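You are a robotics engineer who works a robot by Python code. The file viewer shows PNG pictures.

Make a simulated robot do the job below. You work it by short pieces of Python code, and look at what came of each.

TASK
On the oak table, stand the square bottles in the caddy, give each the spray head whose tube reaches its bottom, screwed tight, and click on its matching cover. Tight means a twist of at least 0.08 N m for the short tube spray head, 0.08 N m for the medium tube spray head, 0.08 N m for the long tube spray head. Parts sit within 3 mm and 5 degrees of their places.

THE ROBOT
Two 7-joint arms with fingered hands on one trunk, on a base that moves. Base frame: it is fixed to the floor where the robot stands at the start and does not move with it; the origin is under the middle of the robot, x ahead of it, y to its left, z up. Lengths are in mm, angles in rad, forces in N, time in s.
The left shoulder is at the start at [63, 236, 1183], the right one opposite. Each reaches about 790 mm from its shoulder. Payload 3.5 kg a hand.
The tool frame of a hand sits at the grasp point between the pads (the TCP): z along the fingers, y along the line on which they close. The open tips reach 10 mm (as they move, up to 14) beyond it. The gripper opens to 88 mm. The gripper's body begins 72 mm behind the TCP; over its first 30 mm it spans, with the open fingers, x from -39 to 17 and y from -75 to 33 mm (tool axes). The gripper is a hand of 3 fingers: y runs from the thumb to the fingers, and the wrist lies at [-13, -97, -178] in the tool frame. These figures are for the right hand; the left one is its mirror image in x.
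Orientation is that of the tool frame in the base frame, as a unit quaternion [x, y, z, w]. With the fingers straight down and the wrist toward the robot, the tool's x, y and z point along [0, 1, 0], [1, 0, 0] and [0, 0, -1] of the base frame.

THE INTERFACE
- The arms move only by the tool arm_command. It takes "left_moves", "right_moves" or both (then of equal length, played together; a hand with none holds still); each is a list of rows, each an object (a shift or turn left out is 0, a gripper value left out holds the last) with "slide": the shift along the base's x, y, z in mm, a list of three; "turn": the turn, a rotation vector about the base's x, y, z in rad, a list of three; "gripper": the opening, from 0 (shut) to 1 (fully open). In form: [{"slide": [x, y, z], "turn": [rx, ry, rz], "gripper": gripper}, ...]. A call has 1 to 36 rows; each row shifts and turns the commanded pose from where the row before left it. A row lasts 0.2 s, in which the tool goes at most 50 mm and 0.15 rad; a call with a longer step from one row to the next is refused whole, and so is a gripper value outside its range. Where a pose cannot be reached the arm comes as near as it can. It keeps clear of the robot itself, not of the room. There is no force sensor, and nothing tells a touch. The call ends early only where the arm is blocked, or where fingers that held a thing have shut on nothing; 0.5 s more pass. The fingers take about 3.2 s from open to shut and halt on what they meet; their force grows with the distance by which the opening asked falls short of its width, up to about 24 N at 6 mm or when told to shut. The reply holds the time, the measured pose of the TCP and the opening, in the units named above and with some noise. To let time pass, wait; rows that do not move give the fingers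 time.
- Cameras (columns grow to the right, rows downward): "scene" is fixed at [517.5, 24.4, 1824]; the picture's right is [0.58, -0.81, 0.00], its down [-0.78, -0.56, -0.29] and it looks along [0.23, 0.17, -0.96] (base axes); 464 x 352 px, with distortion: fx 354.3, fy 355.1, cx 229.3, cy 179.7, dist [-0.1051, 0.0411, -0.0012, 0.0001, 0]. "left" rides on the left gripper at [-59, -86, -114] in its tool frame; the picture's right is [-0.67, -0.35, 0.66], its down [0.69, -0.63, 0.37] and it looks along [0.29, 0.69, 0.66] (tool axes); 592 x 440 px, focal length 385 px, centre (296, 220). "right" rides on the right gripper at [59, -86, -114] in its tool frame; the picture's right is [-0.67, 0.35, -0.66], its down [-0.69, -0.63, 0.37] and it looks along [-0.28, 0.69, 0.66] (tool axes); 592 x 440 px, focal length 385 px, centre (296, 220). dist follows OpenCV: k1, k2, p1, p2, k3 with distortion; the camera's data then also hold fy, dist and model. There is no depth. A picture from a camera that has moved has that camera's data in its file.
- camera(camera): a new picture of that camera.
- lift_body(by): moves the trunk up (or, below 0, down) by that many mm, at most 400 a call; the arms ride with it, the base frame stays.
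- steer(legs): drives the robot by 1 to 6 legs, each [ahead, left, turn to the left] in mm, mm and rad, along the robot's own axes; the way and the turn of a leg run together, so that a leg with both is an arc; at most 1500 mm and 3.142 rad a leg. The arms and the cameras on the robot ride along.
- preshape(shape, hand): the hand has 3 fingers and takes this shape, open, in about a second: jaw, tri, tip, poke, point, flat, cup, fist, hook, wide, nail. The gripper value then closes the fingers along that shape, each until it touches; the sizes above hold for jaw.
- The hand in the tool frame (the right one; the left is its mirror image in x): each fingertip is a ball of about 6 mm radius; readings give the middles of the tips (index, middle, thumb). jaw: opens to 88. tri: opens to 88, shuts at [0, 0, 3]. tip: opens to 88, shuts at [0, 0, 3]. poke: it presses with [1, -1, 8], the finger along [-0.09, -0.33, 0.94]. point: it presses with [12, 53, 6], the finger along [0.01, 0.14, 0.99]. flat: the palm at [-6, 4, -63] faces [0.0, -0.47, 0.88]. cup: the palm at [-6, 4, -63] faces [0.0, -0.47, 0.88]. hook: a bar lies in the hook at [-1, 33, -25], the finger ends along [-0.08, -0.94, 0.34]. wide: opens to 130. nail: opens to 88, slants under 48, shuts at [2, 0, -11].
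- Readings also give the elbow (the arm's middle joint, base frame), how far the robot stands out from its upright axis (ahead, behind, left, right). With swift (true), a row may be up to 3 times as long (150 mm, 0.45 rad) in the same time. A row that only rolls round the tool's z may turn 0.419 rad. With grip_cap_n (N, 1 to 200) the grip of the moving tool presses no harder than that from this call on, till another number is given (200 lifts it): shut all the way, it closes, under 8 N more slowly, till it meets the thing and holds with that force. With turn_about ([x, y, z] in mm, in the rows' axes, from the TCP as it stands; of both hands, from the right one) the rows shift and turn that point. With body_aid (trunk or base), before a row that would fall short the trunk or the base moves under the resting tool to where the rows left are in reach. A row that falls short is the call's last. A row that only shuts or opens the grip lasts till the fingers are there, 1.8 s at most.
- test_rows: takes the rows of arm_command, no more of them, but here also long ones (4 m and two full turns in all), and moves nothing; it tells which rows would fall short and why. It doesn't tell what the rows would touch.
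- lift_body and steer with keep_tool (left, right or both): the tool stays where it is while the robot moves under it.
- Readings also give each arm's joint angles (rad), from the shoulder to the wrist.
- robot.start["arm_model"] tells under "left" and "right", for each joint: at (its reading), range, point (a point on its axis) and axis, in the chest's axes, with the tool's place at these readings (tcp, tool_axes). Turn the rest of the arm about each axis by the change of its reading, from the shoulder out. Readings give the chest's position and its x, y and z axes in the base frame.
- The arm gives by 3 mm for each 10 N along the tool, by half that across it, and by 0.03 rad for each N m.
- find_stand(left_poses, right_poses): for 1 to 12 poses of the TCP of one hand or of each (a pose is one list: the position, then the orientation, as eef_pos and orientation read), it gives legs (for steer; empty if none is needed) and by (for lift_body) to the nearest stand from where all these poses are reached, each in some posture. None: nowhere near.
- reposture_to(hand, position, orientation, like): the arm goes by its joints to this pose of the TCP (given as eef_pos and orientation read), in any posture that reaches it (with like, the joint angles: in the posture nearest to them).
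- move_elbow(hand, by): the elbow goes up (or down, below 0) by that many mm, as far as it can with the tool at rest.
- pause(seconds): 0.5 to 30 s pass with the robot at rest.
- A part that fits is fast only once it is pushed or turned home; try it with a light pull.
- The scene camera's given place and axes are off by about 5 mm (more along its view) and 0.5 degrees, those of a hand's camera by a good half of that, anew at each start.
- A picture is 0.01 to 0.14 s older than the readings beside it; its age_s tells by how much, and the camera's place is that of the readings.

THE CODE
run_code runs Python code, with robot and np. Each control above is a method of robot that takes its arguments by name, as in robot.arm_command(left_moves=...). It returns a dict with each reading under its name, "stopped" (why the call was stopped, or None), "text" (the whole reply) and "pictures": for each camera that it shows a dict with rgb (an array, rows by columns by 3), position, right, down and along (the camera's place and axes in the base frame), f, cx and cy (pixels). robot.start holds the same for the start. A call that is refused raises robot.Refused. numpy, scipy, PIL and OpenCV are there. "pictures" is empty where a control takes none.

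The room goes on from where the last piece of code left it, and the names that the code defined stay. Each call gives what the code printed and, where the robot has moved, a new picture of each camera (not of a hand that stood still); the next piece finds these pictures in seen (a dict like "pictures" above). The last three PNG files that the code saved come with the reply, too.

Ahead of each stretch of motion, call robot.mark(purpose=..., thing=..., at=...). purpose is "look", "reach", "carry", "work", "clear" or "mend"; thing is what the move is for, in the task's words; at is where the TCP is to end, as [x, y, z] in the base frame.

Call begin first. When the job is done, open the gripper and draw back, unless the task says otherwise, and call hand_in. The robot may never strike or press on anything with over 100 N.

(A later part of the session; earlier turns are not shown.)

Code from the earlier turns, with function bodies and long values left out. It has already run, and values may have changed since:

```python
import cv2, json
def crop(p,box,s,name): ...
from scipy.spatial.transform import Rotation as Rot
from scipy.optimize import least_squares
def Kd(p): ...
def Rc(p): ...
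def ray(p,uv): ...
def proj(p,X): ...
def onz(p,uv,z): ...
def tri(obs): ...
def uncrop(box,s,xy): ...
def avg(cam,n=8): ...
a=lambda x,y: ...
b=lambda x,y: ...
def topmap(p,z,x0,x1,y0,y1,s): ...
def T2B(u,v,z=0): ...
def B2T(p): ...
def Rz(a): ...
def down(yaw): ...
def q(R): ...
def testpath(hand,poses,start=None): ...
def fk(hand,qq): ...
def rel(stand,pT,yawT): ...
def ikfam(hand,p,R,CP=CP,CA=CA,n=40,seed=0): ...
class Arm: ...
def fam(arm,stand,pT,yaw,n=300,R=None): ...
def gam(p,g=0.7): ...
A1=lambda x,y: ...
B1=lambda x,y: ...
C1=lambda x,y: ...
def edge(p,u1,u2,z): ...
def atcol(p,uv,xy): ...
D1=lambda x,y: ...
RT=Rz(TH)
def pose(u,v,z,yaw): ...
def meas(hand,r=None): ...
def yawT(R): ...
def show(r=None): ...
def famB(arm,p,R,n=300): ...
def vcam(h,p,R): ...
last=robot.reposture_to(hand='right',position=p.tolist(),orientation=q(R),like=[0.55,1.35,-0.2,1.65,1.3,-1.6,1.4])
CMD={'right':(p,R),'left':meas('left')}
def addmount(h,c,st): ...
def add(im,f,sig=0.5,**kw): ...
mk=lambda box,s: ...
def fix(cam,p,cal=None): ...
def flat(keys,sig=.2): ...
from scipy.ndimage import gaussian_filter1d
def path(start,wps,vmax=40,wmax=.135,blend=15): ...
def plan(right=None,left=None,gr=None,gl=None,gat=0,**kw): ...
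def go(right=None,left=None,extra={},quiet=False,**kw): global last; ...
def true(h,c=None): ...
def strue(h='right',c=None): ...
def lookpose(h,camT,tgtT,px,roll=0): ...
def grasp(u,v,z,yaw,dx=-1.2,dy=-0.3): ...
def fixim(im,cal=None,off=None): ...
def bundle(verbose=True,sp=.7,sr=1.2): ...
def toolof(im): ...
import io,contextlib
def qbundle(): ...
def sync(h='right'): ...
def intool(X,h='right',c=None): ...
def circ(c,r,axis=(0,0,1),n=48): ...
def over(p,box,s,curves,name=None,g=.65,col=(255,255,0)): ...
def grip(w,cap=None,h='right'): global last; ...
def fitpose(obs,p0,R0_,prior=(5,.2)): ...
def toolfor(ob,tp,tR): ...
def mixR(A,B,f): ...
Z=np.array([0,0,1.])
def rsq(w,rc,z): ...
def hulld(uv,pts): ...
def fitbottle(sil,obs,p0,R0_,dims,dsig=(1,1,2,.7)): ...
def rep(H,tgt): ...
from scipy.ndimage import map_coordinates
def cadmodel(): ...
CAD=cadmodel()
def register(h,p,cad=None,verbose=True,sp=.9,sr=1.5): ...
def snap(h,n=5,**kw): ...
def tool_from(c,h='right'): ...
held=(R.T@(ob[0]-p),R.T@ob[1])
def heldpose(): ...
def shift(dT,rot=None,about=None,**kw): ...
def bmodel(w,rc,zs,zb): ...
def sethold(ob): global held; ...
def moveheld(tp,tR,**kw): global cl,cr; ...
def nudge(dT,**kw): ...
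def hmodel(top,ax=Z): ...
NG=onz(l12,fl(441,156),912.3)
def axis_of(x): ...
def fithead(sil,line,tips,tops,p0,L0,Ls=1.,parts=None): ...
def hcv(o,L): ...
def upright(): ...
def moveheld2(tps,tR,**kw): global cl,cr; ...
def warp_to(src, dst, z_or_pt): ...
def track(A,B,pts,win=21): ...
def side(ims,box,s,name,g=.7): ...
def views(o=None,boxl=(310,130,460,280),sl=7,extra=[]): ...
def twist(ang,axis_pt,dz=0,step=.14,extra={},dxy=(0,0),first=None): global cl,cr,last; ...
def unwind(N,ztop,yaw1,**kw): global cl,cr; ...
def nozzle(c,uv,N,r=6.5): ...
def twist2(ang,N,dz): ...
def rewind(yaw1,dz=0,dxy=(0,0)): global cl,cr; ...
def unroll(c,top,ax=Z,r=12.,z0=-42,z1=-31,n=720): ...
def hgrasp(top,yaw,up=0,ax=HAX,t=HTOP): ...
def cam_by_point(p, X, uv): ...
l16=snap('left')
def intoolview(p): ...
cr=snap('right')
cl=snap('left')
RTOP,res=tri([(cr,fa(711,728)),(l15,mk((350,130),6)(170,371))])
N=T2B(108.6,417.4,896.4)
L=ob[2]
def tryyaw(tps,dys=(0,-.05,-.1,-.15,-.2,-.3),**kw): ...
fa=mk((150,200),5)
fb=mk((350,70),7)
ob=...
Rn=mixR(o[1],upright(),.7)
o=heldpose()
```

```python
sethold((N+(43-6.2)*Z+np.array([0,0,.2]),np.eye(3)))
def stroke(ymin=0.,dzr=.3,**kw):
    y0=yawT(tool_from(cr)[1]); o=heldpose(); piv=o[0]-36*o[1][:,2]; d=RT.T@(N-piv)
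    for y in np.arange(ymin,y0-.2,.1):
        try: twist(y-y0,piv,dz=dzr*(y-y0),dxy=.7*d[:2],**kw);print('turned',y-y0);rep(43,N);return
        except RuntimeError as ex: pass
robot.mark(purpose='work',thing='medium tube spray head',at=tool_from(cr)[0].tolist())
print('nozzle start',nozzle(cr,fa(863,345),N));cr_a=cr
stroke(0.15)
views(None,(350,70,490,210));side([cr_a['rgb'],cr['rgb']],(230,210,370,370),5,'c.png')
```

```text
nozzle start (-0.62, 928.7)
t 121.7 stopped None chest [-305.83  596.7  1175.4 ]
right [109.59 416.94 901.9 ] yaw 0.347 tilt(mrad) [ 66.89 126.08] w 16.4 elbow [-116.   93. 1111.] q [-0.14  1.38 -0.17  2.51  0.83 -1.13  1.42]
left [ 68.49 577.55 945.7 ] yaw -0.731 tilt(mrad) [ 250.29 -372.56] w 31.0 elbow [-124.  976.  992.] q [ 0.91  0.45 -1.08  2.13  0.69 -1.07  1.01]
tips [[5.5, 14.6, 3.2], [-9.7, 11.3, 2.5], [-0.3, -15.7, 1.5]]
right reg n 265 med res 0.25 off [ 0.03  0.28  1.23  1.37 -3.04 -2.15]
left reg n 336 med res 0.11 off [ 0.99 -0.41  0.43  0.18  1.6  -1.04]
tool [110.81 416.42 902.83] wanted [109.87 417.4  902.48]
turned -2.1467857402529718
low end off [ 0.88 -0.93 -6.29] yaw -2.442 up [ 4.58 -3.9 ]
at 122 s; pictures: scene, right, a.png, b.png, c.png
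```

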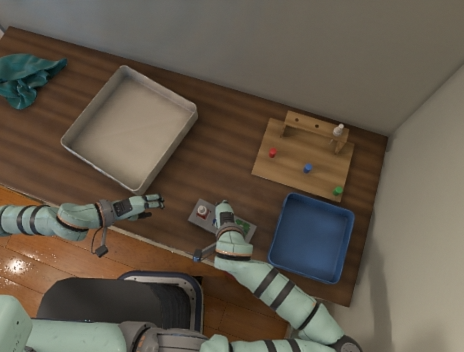

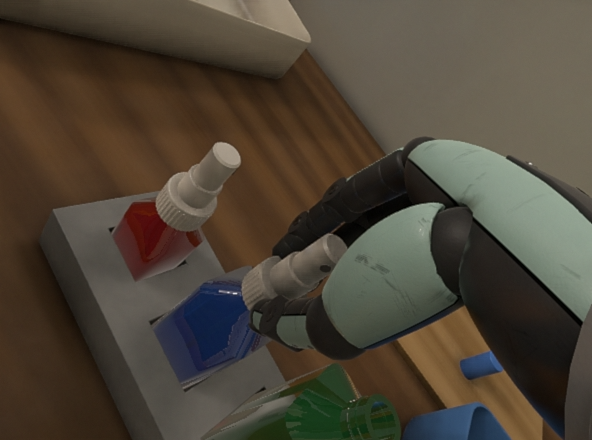

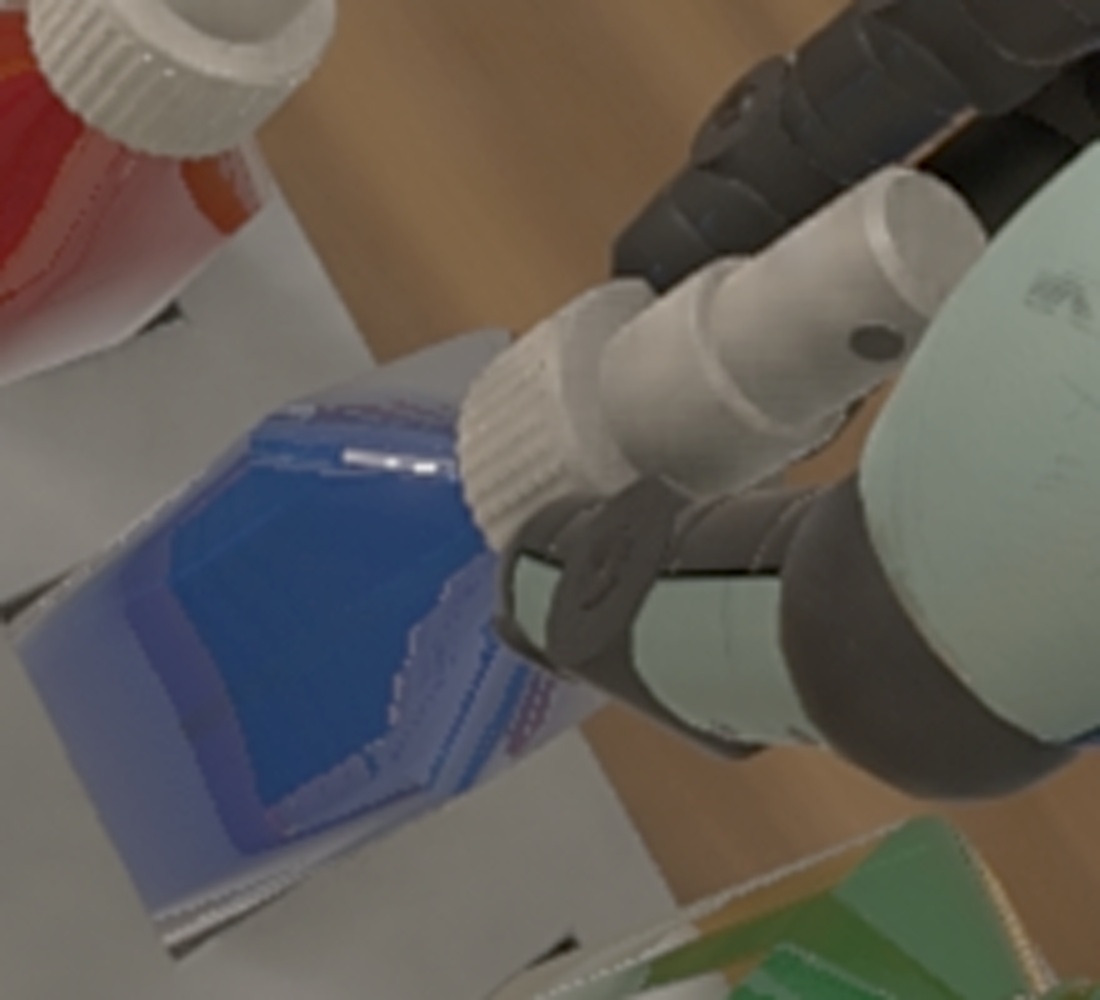

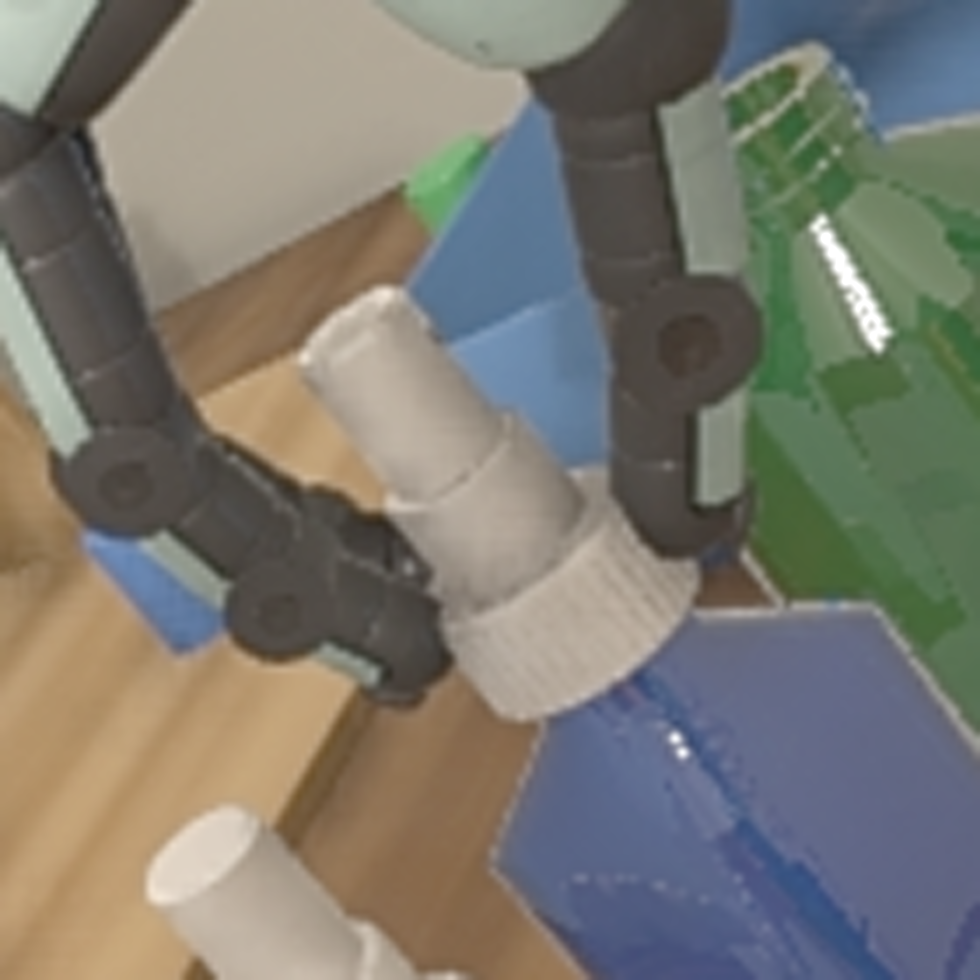

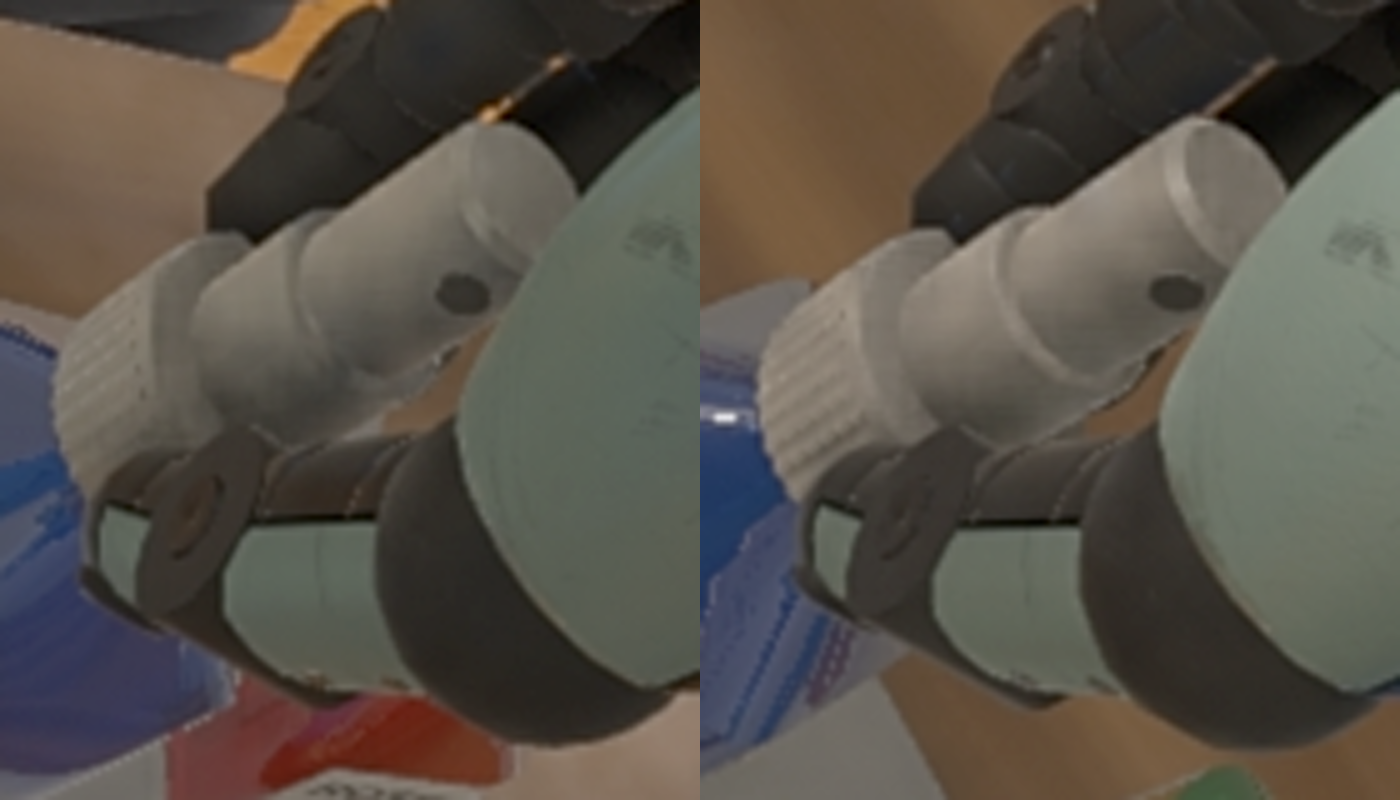

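```python
zt=atcol(cl,fb(352,324),N);print('top',zt,'nozzle',nozzle(cr,fa(877,343),N))
HTOP=np.array([-1.5,1.3,-32.6]);HAX=np.array([-.03,.055,-1]);HAX/=np.linalg.norm(HAX)
def regrip(ztop,ymax=3.5,cap=20,ymin=1.5):
    global cr,cl,held
    grip(35); cr=snap('right'); p,R=tool_from(cr); y0=yawT(R); top=np.array([N[0],N[1],ztop])
    for y1 in np.arange(ymax,ymin,-.1):
        CMD['right']=(p,R)
        try: go(right=[hgrasp(top,y,0,HAX,HTOP) for y in np.linspace(y0,y1,7)[1:]],wmax=.145,blend=0);break
        except RuntimeError as ex:
            if 'stopped' in str(ex): raise
    else: raise RuntimeError('no way')
    cr=snap('right');cl=snap('left'); p,R=tool_from(cr); t=R.T@(top-p); print('top in tool',t)
    held=(HTOP,Rot.align_vectors([HAX],[Z])[0].as_matrix()); return t-HTOP
e=regrip(zt[0])
views((np.array([N[0],N[1],zt[0]]),np.eye(3)),(350,70,490,210))
```

```text
top (np.float64(933.7161247368805), np.float64(1.1588076099964464)) nozzle (-2.51, 929.8)
t 123.1 stopped None chest [-305.3   596.75 1175.4 ]
right [110.61 416.52 901.7 ] yaw 0.349 tilt(mrad) [ 68.26 124.84] w 35.1 elbow [-116.   93. 1111.] q [-0.14  1.38 -0.17  2.51  0.82 -1.13  1.41]
left [ 68.71 577.59 945.6 ] yaw -0.731 tilt(mrad) [ 250.29 -372.56] w 31.0 elbow [-127.  975.  990.] q [ 0.91  0.45 -1.08  2.13  0.69 -1.07  1.01]
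tips [[4.4, 23.1, 3.8], [-9.0, 23.0, 2.2], [0.1, -24.3, 3.8]]
right reg n 248 med res 0.25 off [ 0.55 -0.73  0.55  1.74 -2.54 -1.74]
t 128.1 stopped None chest [-304.03  597.83 1175.  ]
right [107.99 417.52 901.8 ] yaw -2.785 tilt(mrad) [-66.81  10.68] w 35.3 elbow [  61.  216. 1132.] q [ 1.05  1.18 -1.11  1.82  2.79 -2.37 -1.44]
left [ 68.71 577.59 945.5 ] yaw -0.731 tilt(mrad) [ 250.29 -372.56] w 31.0 elbow [-127.  975.  990.] q [ 0.91  0.45 -1.09  2.13  0.69 -1.07  1.01]
tips [[4.4, 23.1, 3.8], [-8.9, 24.2, 3.3], [0.1, -24.3, 3.8]]
right reg n 236 med res 0.19 off [ 0.91  1.45  0.44  0.28 -0.23 -1.64]
left reg n 332 med res 0.12 off [ 1.13 -0.42  0.7   0.2   1.66 -1.02]
top in tool [ -0.81  -0.05 -33.71]
at 128 s; pictures: scene, right, a.png, b.png
```

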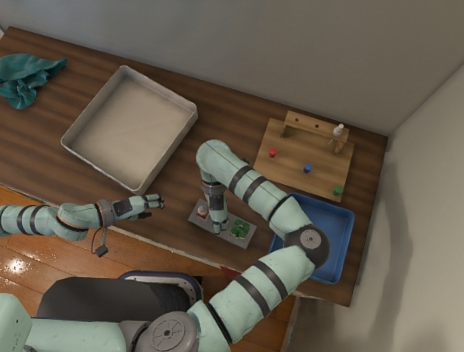

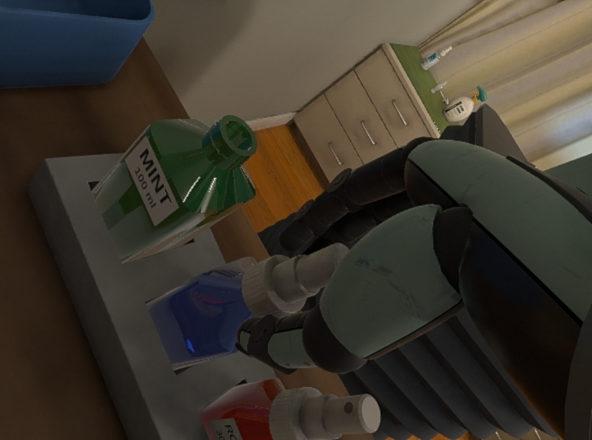

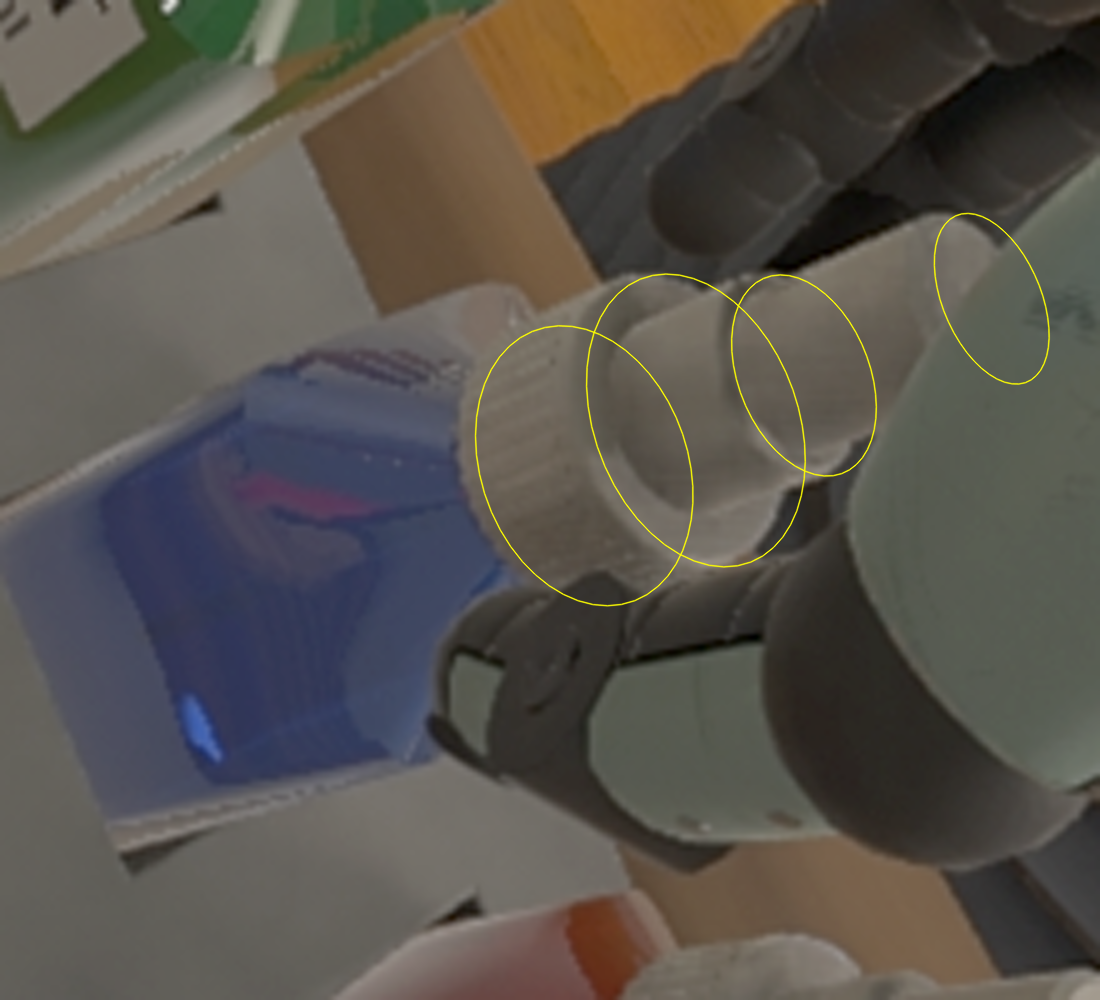

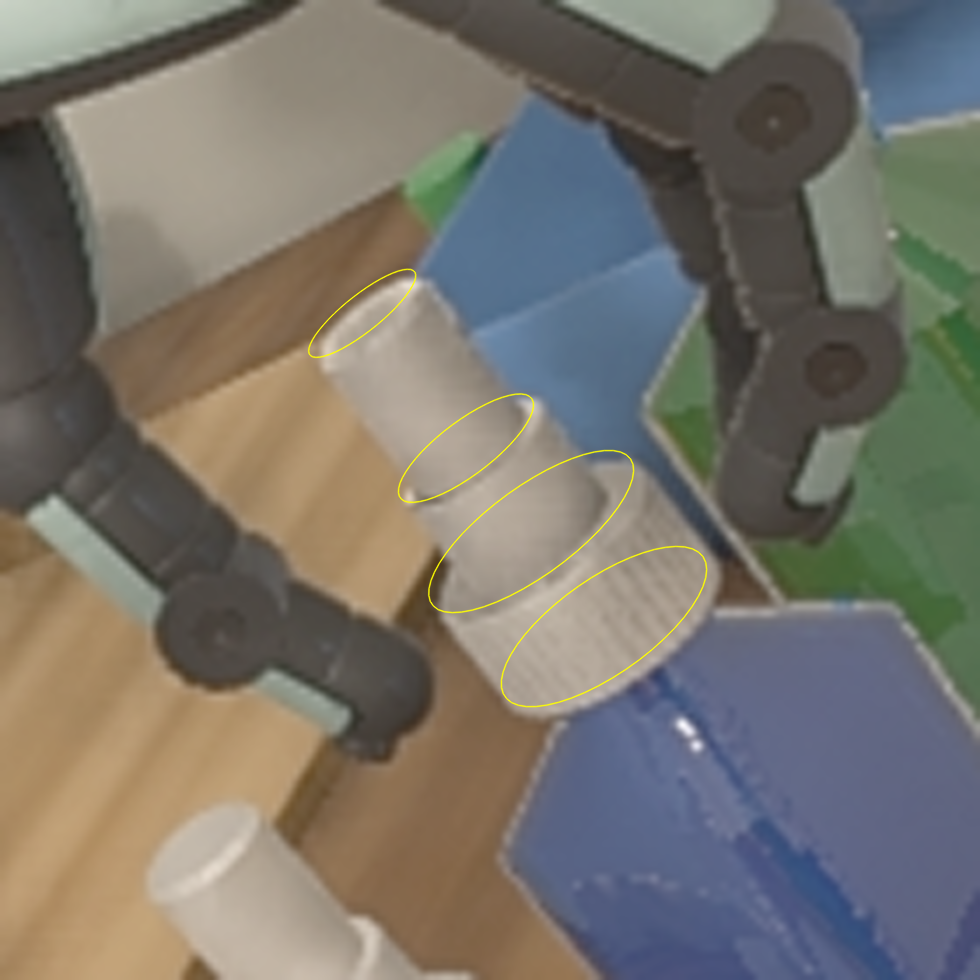

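```python
def yawT(R):
    y=RT.T@R[:,1]; a_=np.arctan2(y[1],y[0]); return a_+2*np.pi if a_<-1.8 else a_
print(atcol(cl,fb(372,320),N))
grip(0,20);cr=snap('right');cr_a=cr
stroke(.2)
views(None,(350,70,490,210));side([cr_a['rgb'],cr['rgb']],(230,210,370,370),5,'c.png')
```

```text
(np.float64(932.4333248341609), np.float64(0.4043035763433293))
t 129.9 stopped None chest [-303.96  597.7  1175.  ]
right [108.23 416.93 901.9 ] yaw 3.496 tilt(mrad) [-65.32   9.36] w 16.6 elbow [  61.  216. 1132.] q [ 1.04  1.18 -1.11  1.82  2.79 -2.37 -1.44]
left [ 68.81 577.56 945.6 ] yaw -0.733 tilt(mrad) [ 247.84 -373.36] w 31.0 elbow [-127.  975.  990.] q [ 0.91  0.45 -1.09  2.13  0.69 -1.07  1.01]
tips [[5.9, 14.1, 3.4], [-7.9, 12.9, 3.4], [-0.5, -14.5, 2.2]]
right reg n 244 med res 0.15 off [ 0.66  1.59  1.32 -0.28 -0.55 -1.95]
t 135.6 stopped None chest [-304.89  596.73 1175.8 ]
right [110.84 416.24 900.4 ] yaw 0.401 tilt(mrad) [56.63  0.18] w 15.8 elbow [-149.  158.  971.] q [-0.09  0.85  0.01  2.51  1.07 -1.69  1.04]
left [ 69.11 577.88 945.5 ] yaw -0.730 tilt(mrad) [ 248.44 -373.12] w 31.0 elbow [-128.  975.  990.] q [ 0.91  0.45 -1.08  2.13  0.69 -1.07  1.01]
tips [[6.1, 12.9, 3.0], [-8.2, 11.6, 3.9], [-0.5, -16.4, 2.0]]
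right reg n 196 med res 0.22 off [ 0.69  1.29 -0.    0.35 -0.4  -1.67]
left reg n 338 med res 0.12 off [ 2.05 -1.87  0.6   1.01  2.96 -0.69]
tool [111.88 417.71 899.06] wanted [108.46 417.87 899.4 ]
turned -3.097011447437208
low end off [ 2.99 -0.33 -7.69] yaw 0.974 up [ 4.42 -3.27]
at 136 s; pictures: scene, right, a.png, b.png, c.png
```

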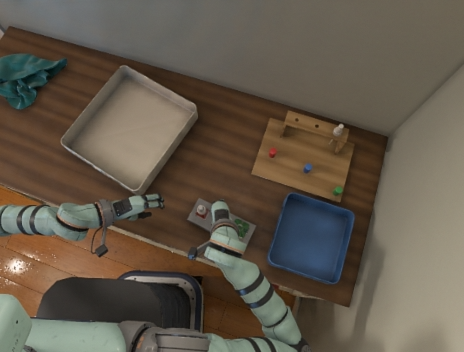

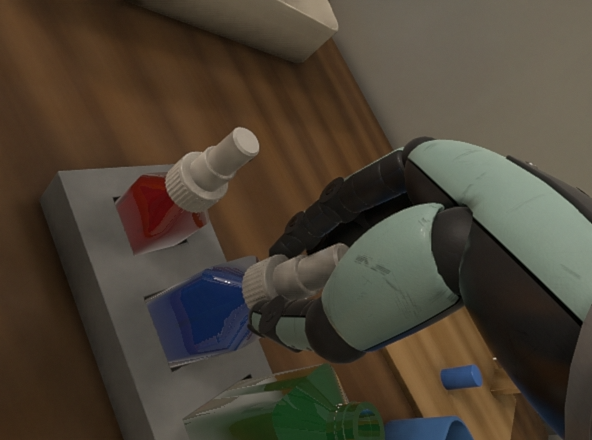

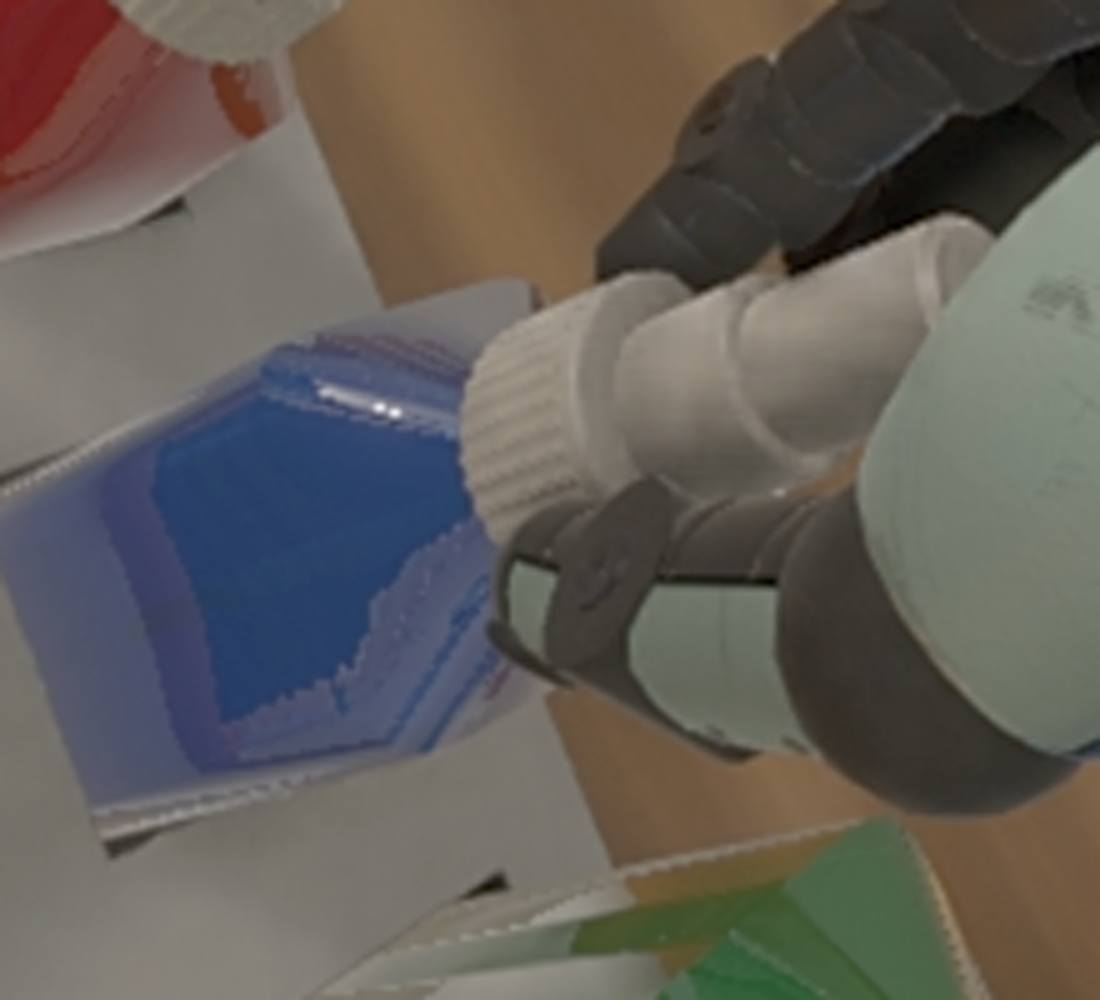

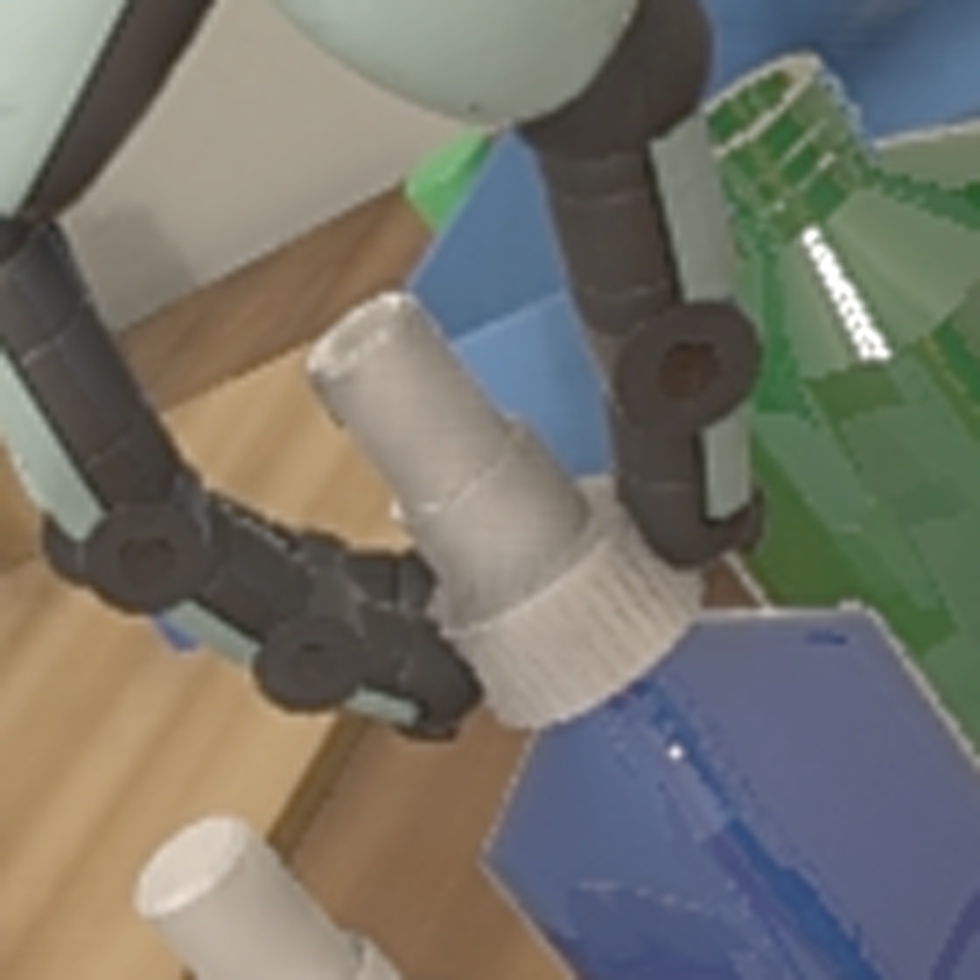

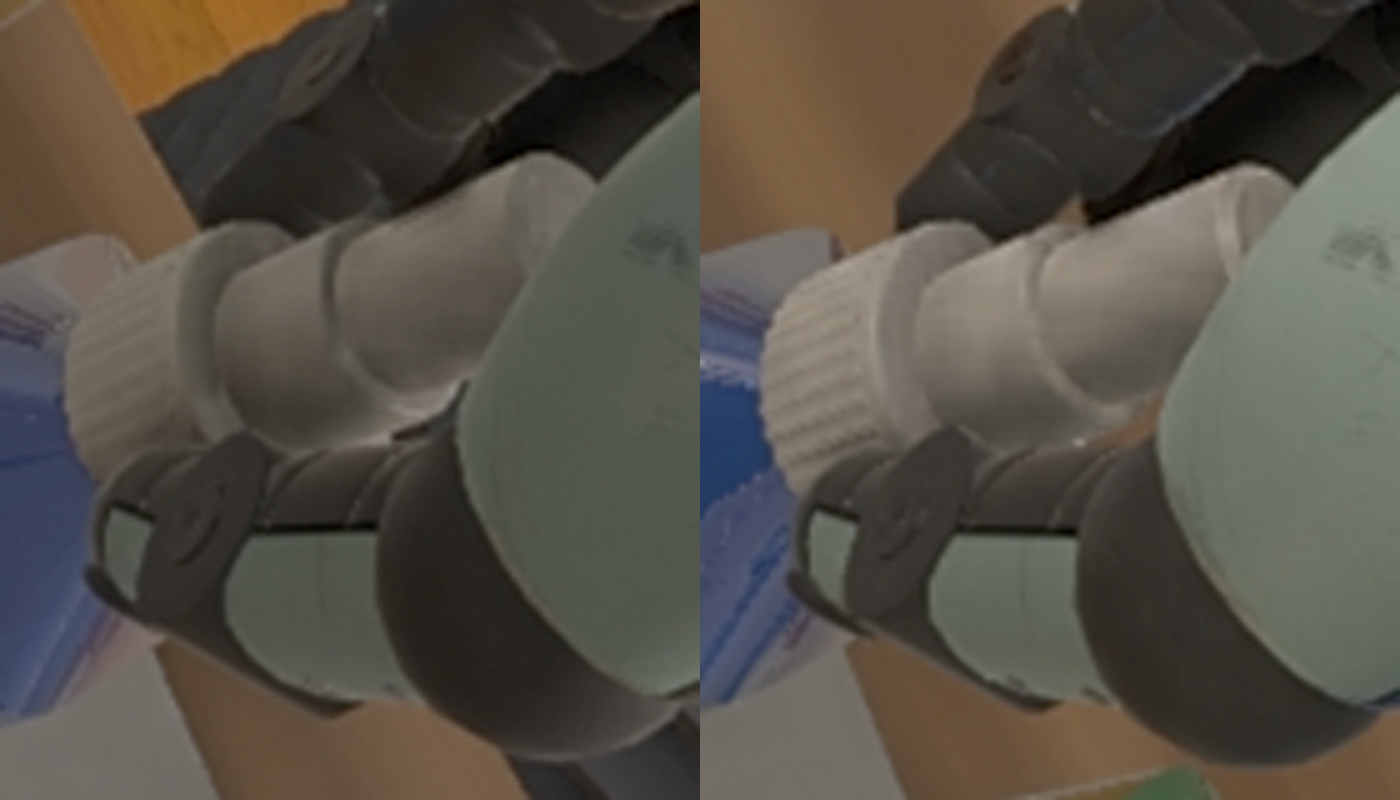

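```python
import inspect
CAD0={k:v.copy() for k,v in CAD.items()};CC=CAD0['o'].mean(0);CX=np.zeros(3);LREF=l16
def cadT(X,x=None):
    x=CX if x is None else x; return (np.array(X)-CC)@Rz(x[2]/1000).T+CC+RT@np.array([x[0],x[1],0])
def cadInv(X): return (np.array(X)-CC-RT@np.array([CX[0],CX[1],0]))@Rz(CX[2]/1000)+CC
BG=[(186,350),(420,95),(455,42),(520,3),(150,392),(225,385),(366,230),(585,108)]
def bgshift(p):
    g=lambda x:cv2.GaussianBlur(np.log(cv2.cvtColor(x,cv2.COLOR_RGB2GRAY).astype(np.float32)+5),(0,0),.8)
    out=[]
    for (x0,y0,x1,y1) in [(165,345,235,400),(440,0,540,55),(500,340,590,438)]:
        W=np.eye(2,3,dtype=np.float32)
        try: cv2.findTransformECC(g(LREF['rgb'])[y0:y1,x0:x1],g(p['rgb'])[y0:y1,x0:x1],W,cv2.MOTION_TRANSLATION); out.append(W[:,2])
        except Exception: pass
    return np.array(out)
def snapL(n=5):
    global CX,CAD
    p=avg('left',n); c=dict(LREF); c['rgb']=p['rgb']; gr=p['rgb'][...,2].astype(float); im=p['rgb'].astype(float)
    X=[];Nn=[];TT=[]
    for k,C in CAD0.items():
        for i in range(4):
            A,B=C[i],C[(i+1)%4]; Ln=np.linalg.norm(B-A); n_=(A+B)/2-C.mean(0); n_/=np.linalg.norm(n_); n_*=(-1 if k=='o' else 1)
            if k!='o': continue
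            for t in np.arange(3,Ln-2.9,1.): X.append(A+(B-A)*t/Ln);Nn.append(n_);TT.append((B-A)/Ln)
    X,Nn,TT=map(np.array,(X,Nn,TT)); x=CX.copy()
    for rad in (9,5,2.5):
        uv=proj(c,cadT(X,x)); t=proj(c,cadT(X+TT,x))-uv; t/=np.linalg.norm(t,axis=1)[:,None]; n_=np.c_[-t[:,1],t[:,0]]; n_*=np.sign(((proj(c,cadT(X+Nn,x))-uv)*n_).sum(1))[:,None]
        ss=np.arange(-rad-1,rad+1.01,.25); P=uv[:,None]+ss[None,:,None]*n_[:,None]
        g=gaussian_filter1d(map_coordinates(gr,[P[...,1],P[...,0]],order=3,mode='nearest'),2,axis=1,order=1)*4
        j=g[:,4:-4].argmax(1)+4; ii=np.arange(len(j)); gm=g[ii,j]; d=ss[j]+.125*(g[ii,j-1]-g[ii,j+1])/(g[ii,j-1]-2*gm+g[ii,j+1]-1e-9)
        E=uv+d[:,None]*n_; I=E+3*n_; col=np.stack([map_coordinates(im[...,k],[I[:,1],I[:,0]],order=1) for k in range(3)],1)+1e-6
        ok=(gm>4)&(abs(d)<rad)&(uv[:,0]<585)&(col[:,2]/col[:,0]>.72)&(col[:,2]/col[:,0]<1.08)&(col[:,1]/col[:,0]<1.05)&(col[:,0]>55)
        s=least_squares(lambda x:((proj(c,cadT(X[ok],x))-E[ok])*n_[ok]).sum(1),x,loss='cauchy',f_scale=rad/6); x=s.x
    CX=x-CB; CAD={k:cadT(v) for k,v in CAD0.items()}; print('caddy du,dv,dyaw(mrad)',CX,'n',ok.sum(),'res %.2f'%np.median(abs(s.fun)),'bg',bgshift(p).round(1).tolist()); return c
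CB=np.zeros(3);_avg=avg;avg=lambda h,n=5:LREF
snapL();CB=CX.copy();CX=np.zeros(3);avg=_avg
def snap(h,n=5,**kw):
    global cl
    if h=='left': return snapL(n)
    with contextlib.redirect_stdout(io.StringIO()): snapL(2)
    return register(h,avg(h,n),**kw)
cl=snap('left');cr=snap('right');print(B2T(tool_from(cr)[0]))
N0=N.copy();RTOP0=RTOP.copy();NG0=NG.copy();N=cadT(N0);print(B2T(N))
```

```text
caddy du,dv,dyaw(mrad) [ 0.03 -0.01 -0.31] n 313 res 0.08 bg [[0.0, 0.0], [0.0, -0.0], [-0.0, -0.0]]
caddy du,dv,dyaw(mrad) [0.71 1.75 1.56] n 315 res 0.09 bg [[0.4000000059604645, -0.10000000149011612], [-22.5, 15.399999618530273]]
right reg n 287 med res 0.29 off [ 1.86  1.37 -0.39  0.51 -2.73 -2.08]
[112.   417.27 899.84]
[109.3  419.16 896.4 ]
at 136 s; pictures: none, as the robot has not moved
```

```python
print(atcol(cl,fb(358,333),N))
e=regrip(930.9,3.3)
fbB=(350,70,490,210)
over(cl,fbB,6,hmodel(np.array([N[0],N[1],930.9])),'c.png')
if np.abs(e).max()<2.2:
    grip(0,200);cr=snap('right');cr_a=cr;N=cadT(N0)
    stroke(.7,dzr=.6)
views(None,fbB)
```

```text
(np.float64(932.755680148539), np.float64(0.11201648420932325))
t 137.2 stopped None chest [-305.19  596.4  1175.9 ]
right [110.48 416.77 900.9 ] yaw 0.405 tilt(mrad) [58.11 -1.03] w 34.9 elbow [-149.  158.  971.] q [-0.09  0.85  0.    2.52  1.07 -1.7   1.04]
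left [ 68.71 577.59 945.6 ] yaw -0.732 tilt(mrad) [ 247.65 -371.24] w 31.0 elbow [-128.  975.  990.] q [ 0.91  0.45 -1.08  2.13  0.69 -1.07  1.01]
tips [[5.1, 22.6, 2.5], [-9.1, 23.5, 2.5], [0.6, -25.4, 2.6]]
right reg n 265 med res 0.25 off [ 0.4  -0.46  0.85  1.43 -2.77 -2.2 ]
t 141.7 stopped None chest [-304.96  597.17 1175.  ]
right [107.15 419.24 899.3 ] yaw 3.297 tilt(mrad) [-67.59  26.  ] w 35.2 elbow [  51.  207. 1113.] q [ 0.92  1.18 -0.94  1.79  2.8  -2.36 -1.3 ]
left [ 68.81 577.56 945.8 ] yaw -0.732 tilt(mrad) [ 249.89 -372.41] w 31.0 elbow [-128.  975.  990.] q [ 0.91  0.45 -1.08  2.13  0.69 -1.07  1.01]
tips [[5.1, 22.6, 2.5], [-9.1, 23.5, 2.5], [0.6, -25.4, 2.6]]
right reg n 207 med res 0.16 off [ 1.3   1.24  0.68 -0.39  0.04 -0.95]
caddy du,dv,dyaw(mrad) [0.58 2.65 2.15] n 310 res 0.09 bg [[0.699999988079071, 0.20000000298023224], [1.2999999523162842, 0.5]]
top in tool [ -1.97  -1.19 -32.62]
at 142 s; pictures: scene, right, c.png, a.png, b.png
```

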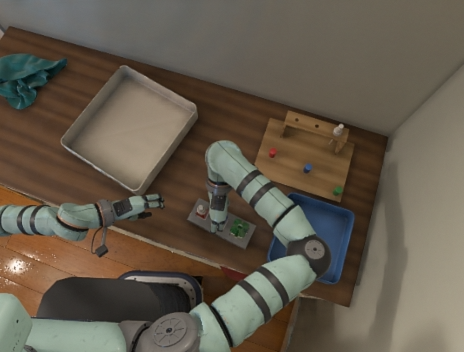

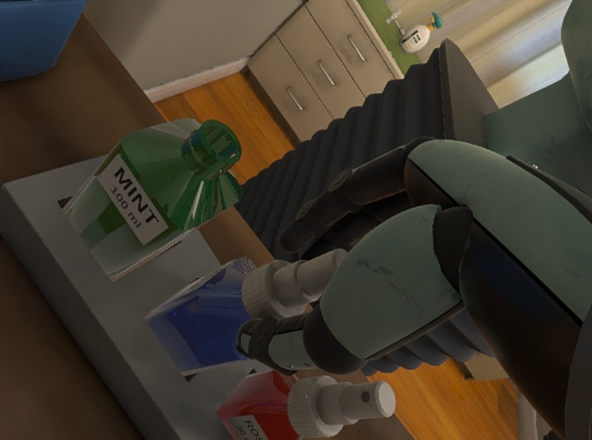

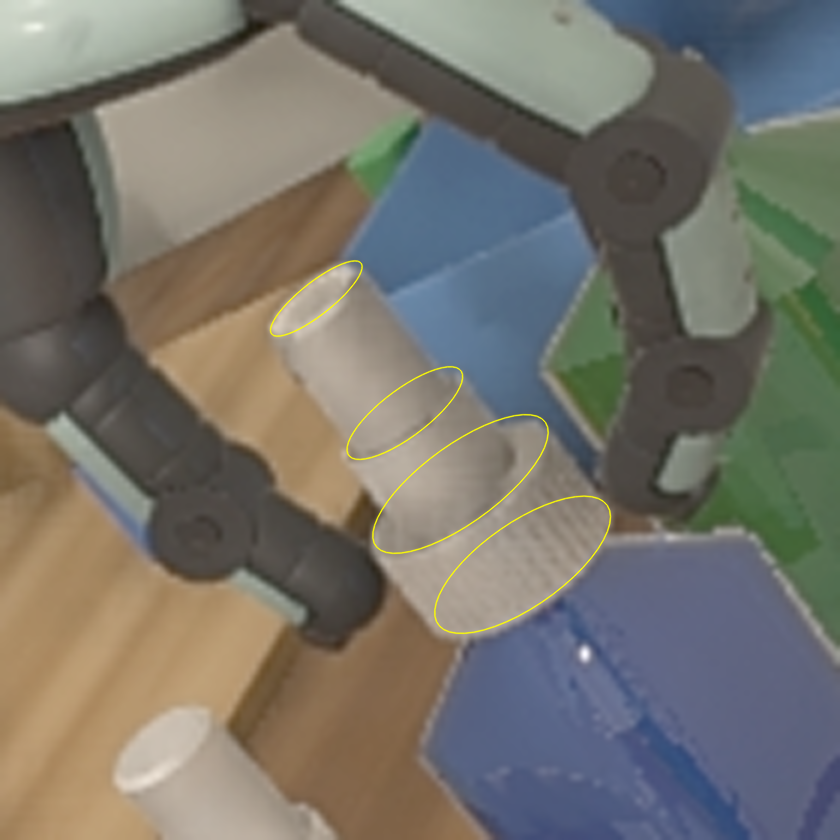

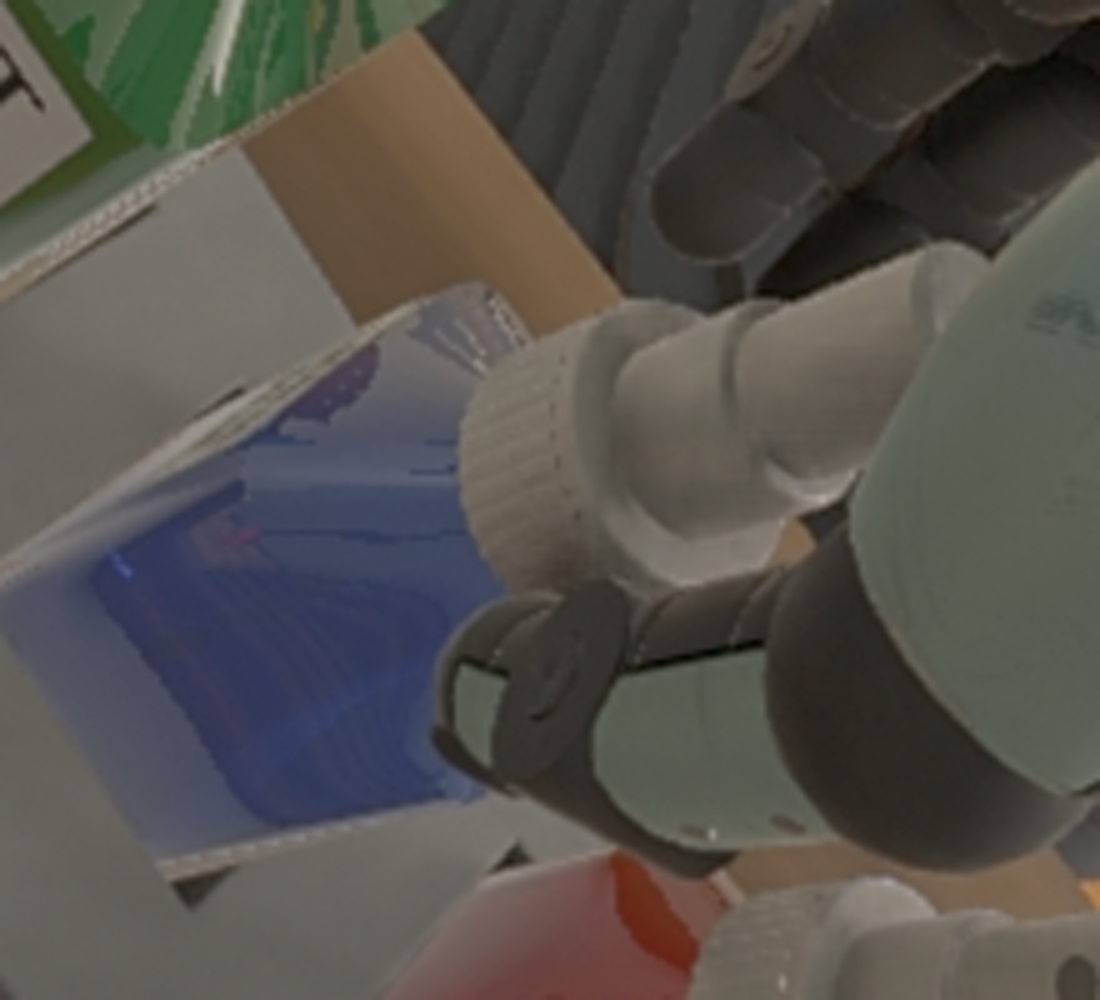

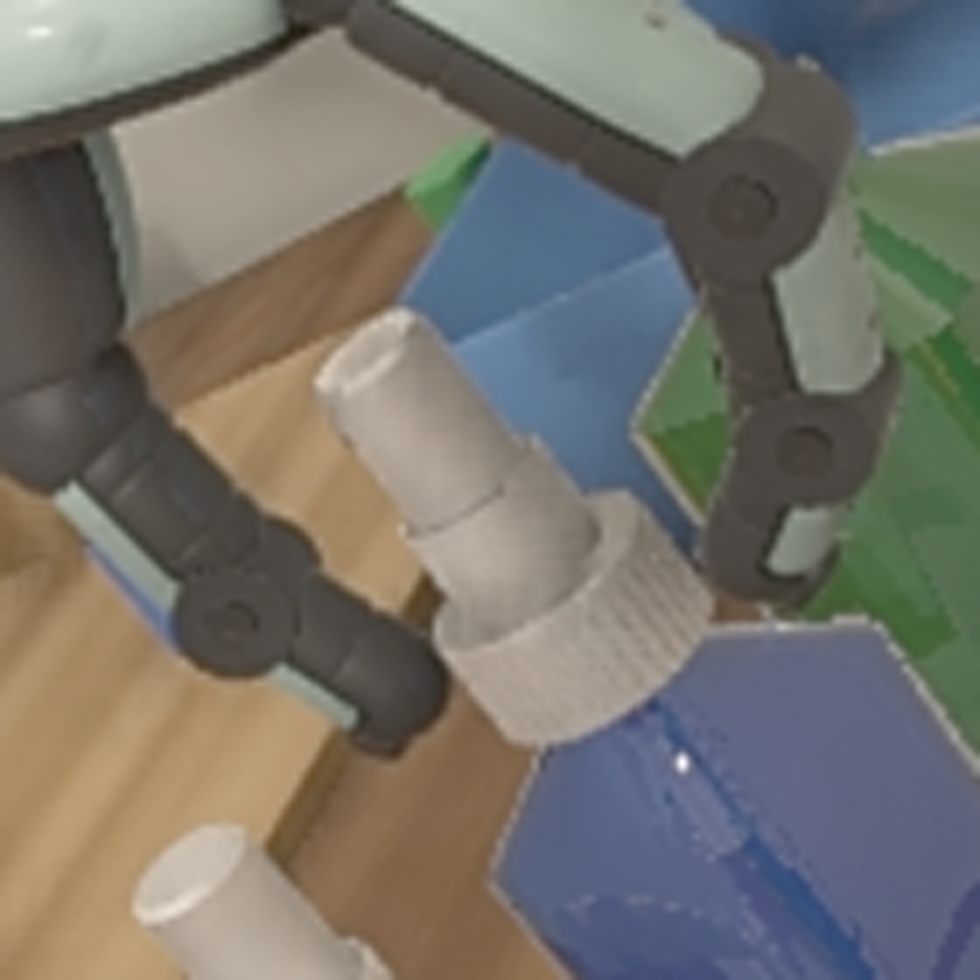

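```python
def close_on(top,cap=200):
    global last,cr,cl
    p,R=tool_from(cr); d=.85*(top-(p+R@HTOP))
    last=robot.arm_command(right_moves=[{'slide':d.tolist(),'gripper':0.},{'gripper':0.}],grip_cap_n=cap); 
    if last['right_gripper_width']>24: last=robot.arm_command(right_moves=[{'gripper':0.}])
    cr=snap('right');cl=snap('left');show();rep(43,N)
N=cadT(N0)
close_on(np.array([N[0],N[1],930.7]));cr_a=cr
stroke(1.4,dzr=1.6)
views(None,fbB);side([cr_a['rgb'],cr['rgb']],(230,210,370,370),5,'c.png')
```

```text
right reg n 221 med res 0.14 off [ 0.85  0.73 -0.02 -0.21 -0.05 -0.78]
caddy du,dv,dyaw(mrad) [0.81 2.48 1.76] n 313 res 0.09 bg [[-0.0, -0.0], [1.899999976158142, -0.8999999761581421]]
t 142.6 stopped None chest [-304.99  597.07 1175.  ]
right [107.61 419.73 899.7 ] yaw 3.294 tilt(mrad) [-67.58  26.1 ] w 19.5 elbow [  49.  209. 1111.] q [ 0.92  1.17 -0.94  1.79  2.81 -2.36 -1.3 ]
left [ 68.71 577.59 945.6 ] yaw -0.732 tilt(mrad) [ 249.89 -372.41] w 31.0 elbow [-128.  975.  990.] q [ 0.91  0.45 -1.08  2.13  0.69 -1.07  1.01]
tips [[4.1, 17.5, 3.5], [-9.0, 13.3, 2.7], [-0.1, -16.5, 2.8]]
low end off [-0.87  0.15 -8.  ] yaw -2.419 up [ 6.9  -8.29]
t 146.0 stopped None chest [-305.59  597.15 1174.7 ]
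right [108.5  420.92 897.4 ] yaw 1.396 tilt(mrad) [49.4  51.86] w 15.8 elbow [ -71.  105. 1179.] q [ 0.17  1.64 -0.47  2.22  1.94 -0.65 -0.5 ]
left [ 68.68 577.49 945.5 ] yaw -0.732 tilt(mrad) [ 249.89 -372.41] w 31.0 elbow [-128.  975.  990.] q [ 0.91  0.45 -1.08  2.13  0.69 -1.07  1.01]
tips [[1.7, 15.4, 3.0], [-10.1, 12.3, 3.5], [-0.6, -13.6, 1.6]]
right reg n 219 med res 0.20 off [ 0.6  -0.55  2.05 -0.07 -1.55 -2.75]
caddy du,dv,dyaw(mrad) [1.04 2.43 1.88] n 311 res 0.09 bg [[-0.0, 0.0], [-54.5, 35.099998474121094]]
tool [108.8  422.   896.85] wanted [108.46 420.64 895.71]
turned -1.8934991436201032
low end off [ 0.16  1.38 -9.89] yaw 1.969 up [-8.99 -0.83]
at 146 s; pictures: scene, right, a.png, b.png, c.png
```

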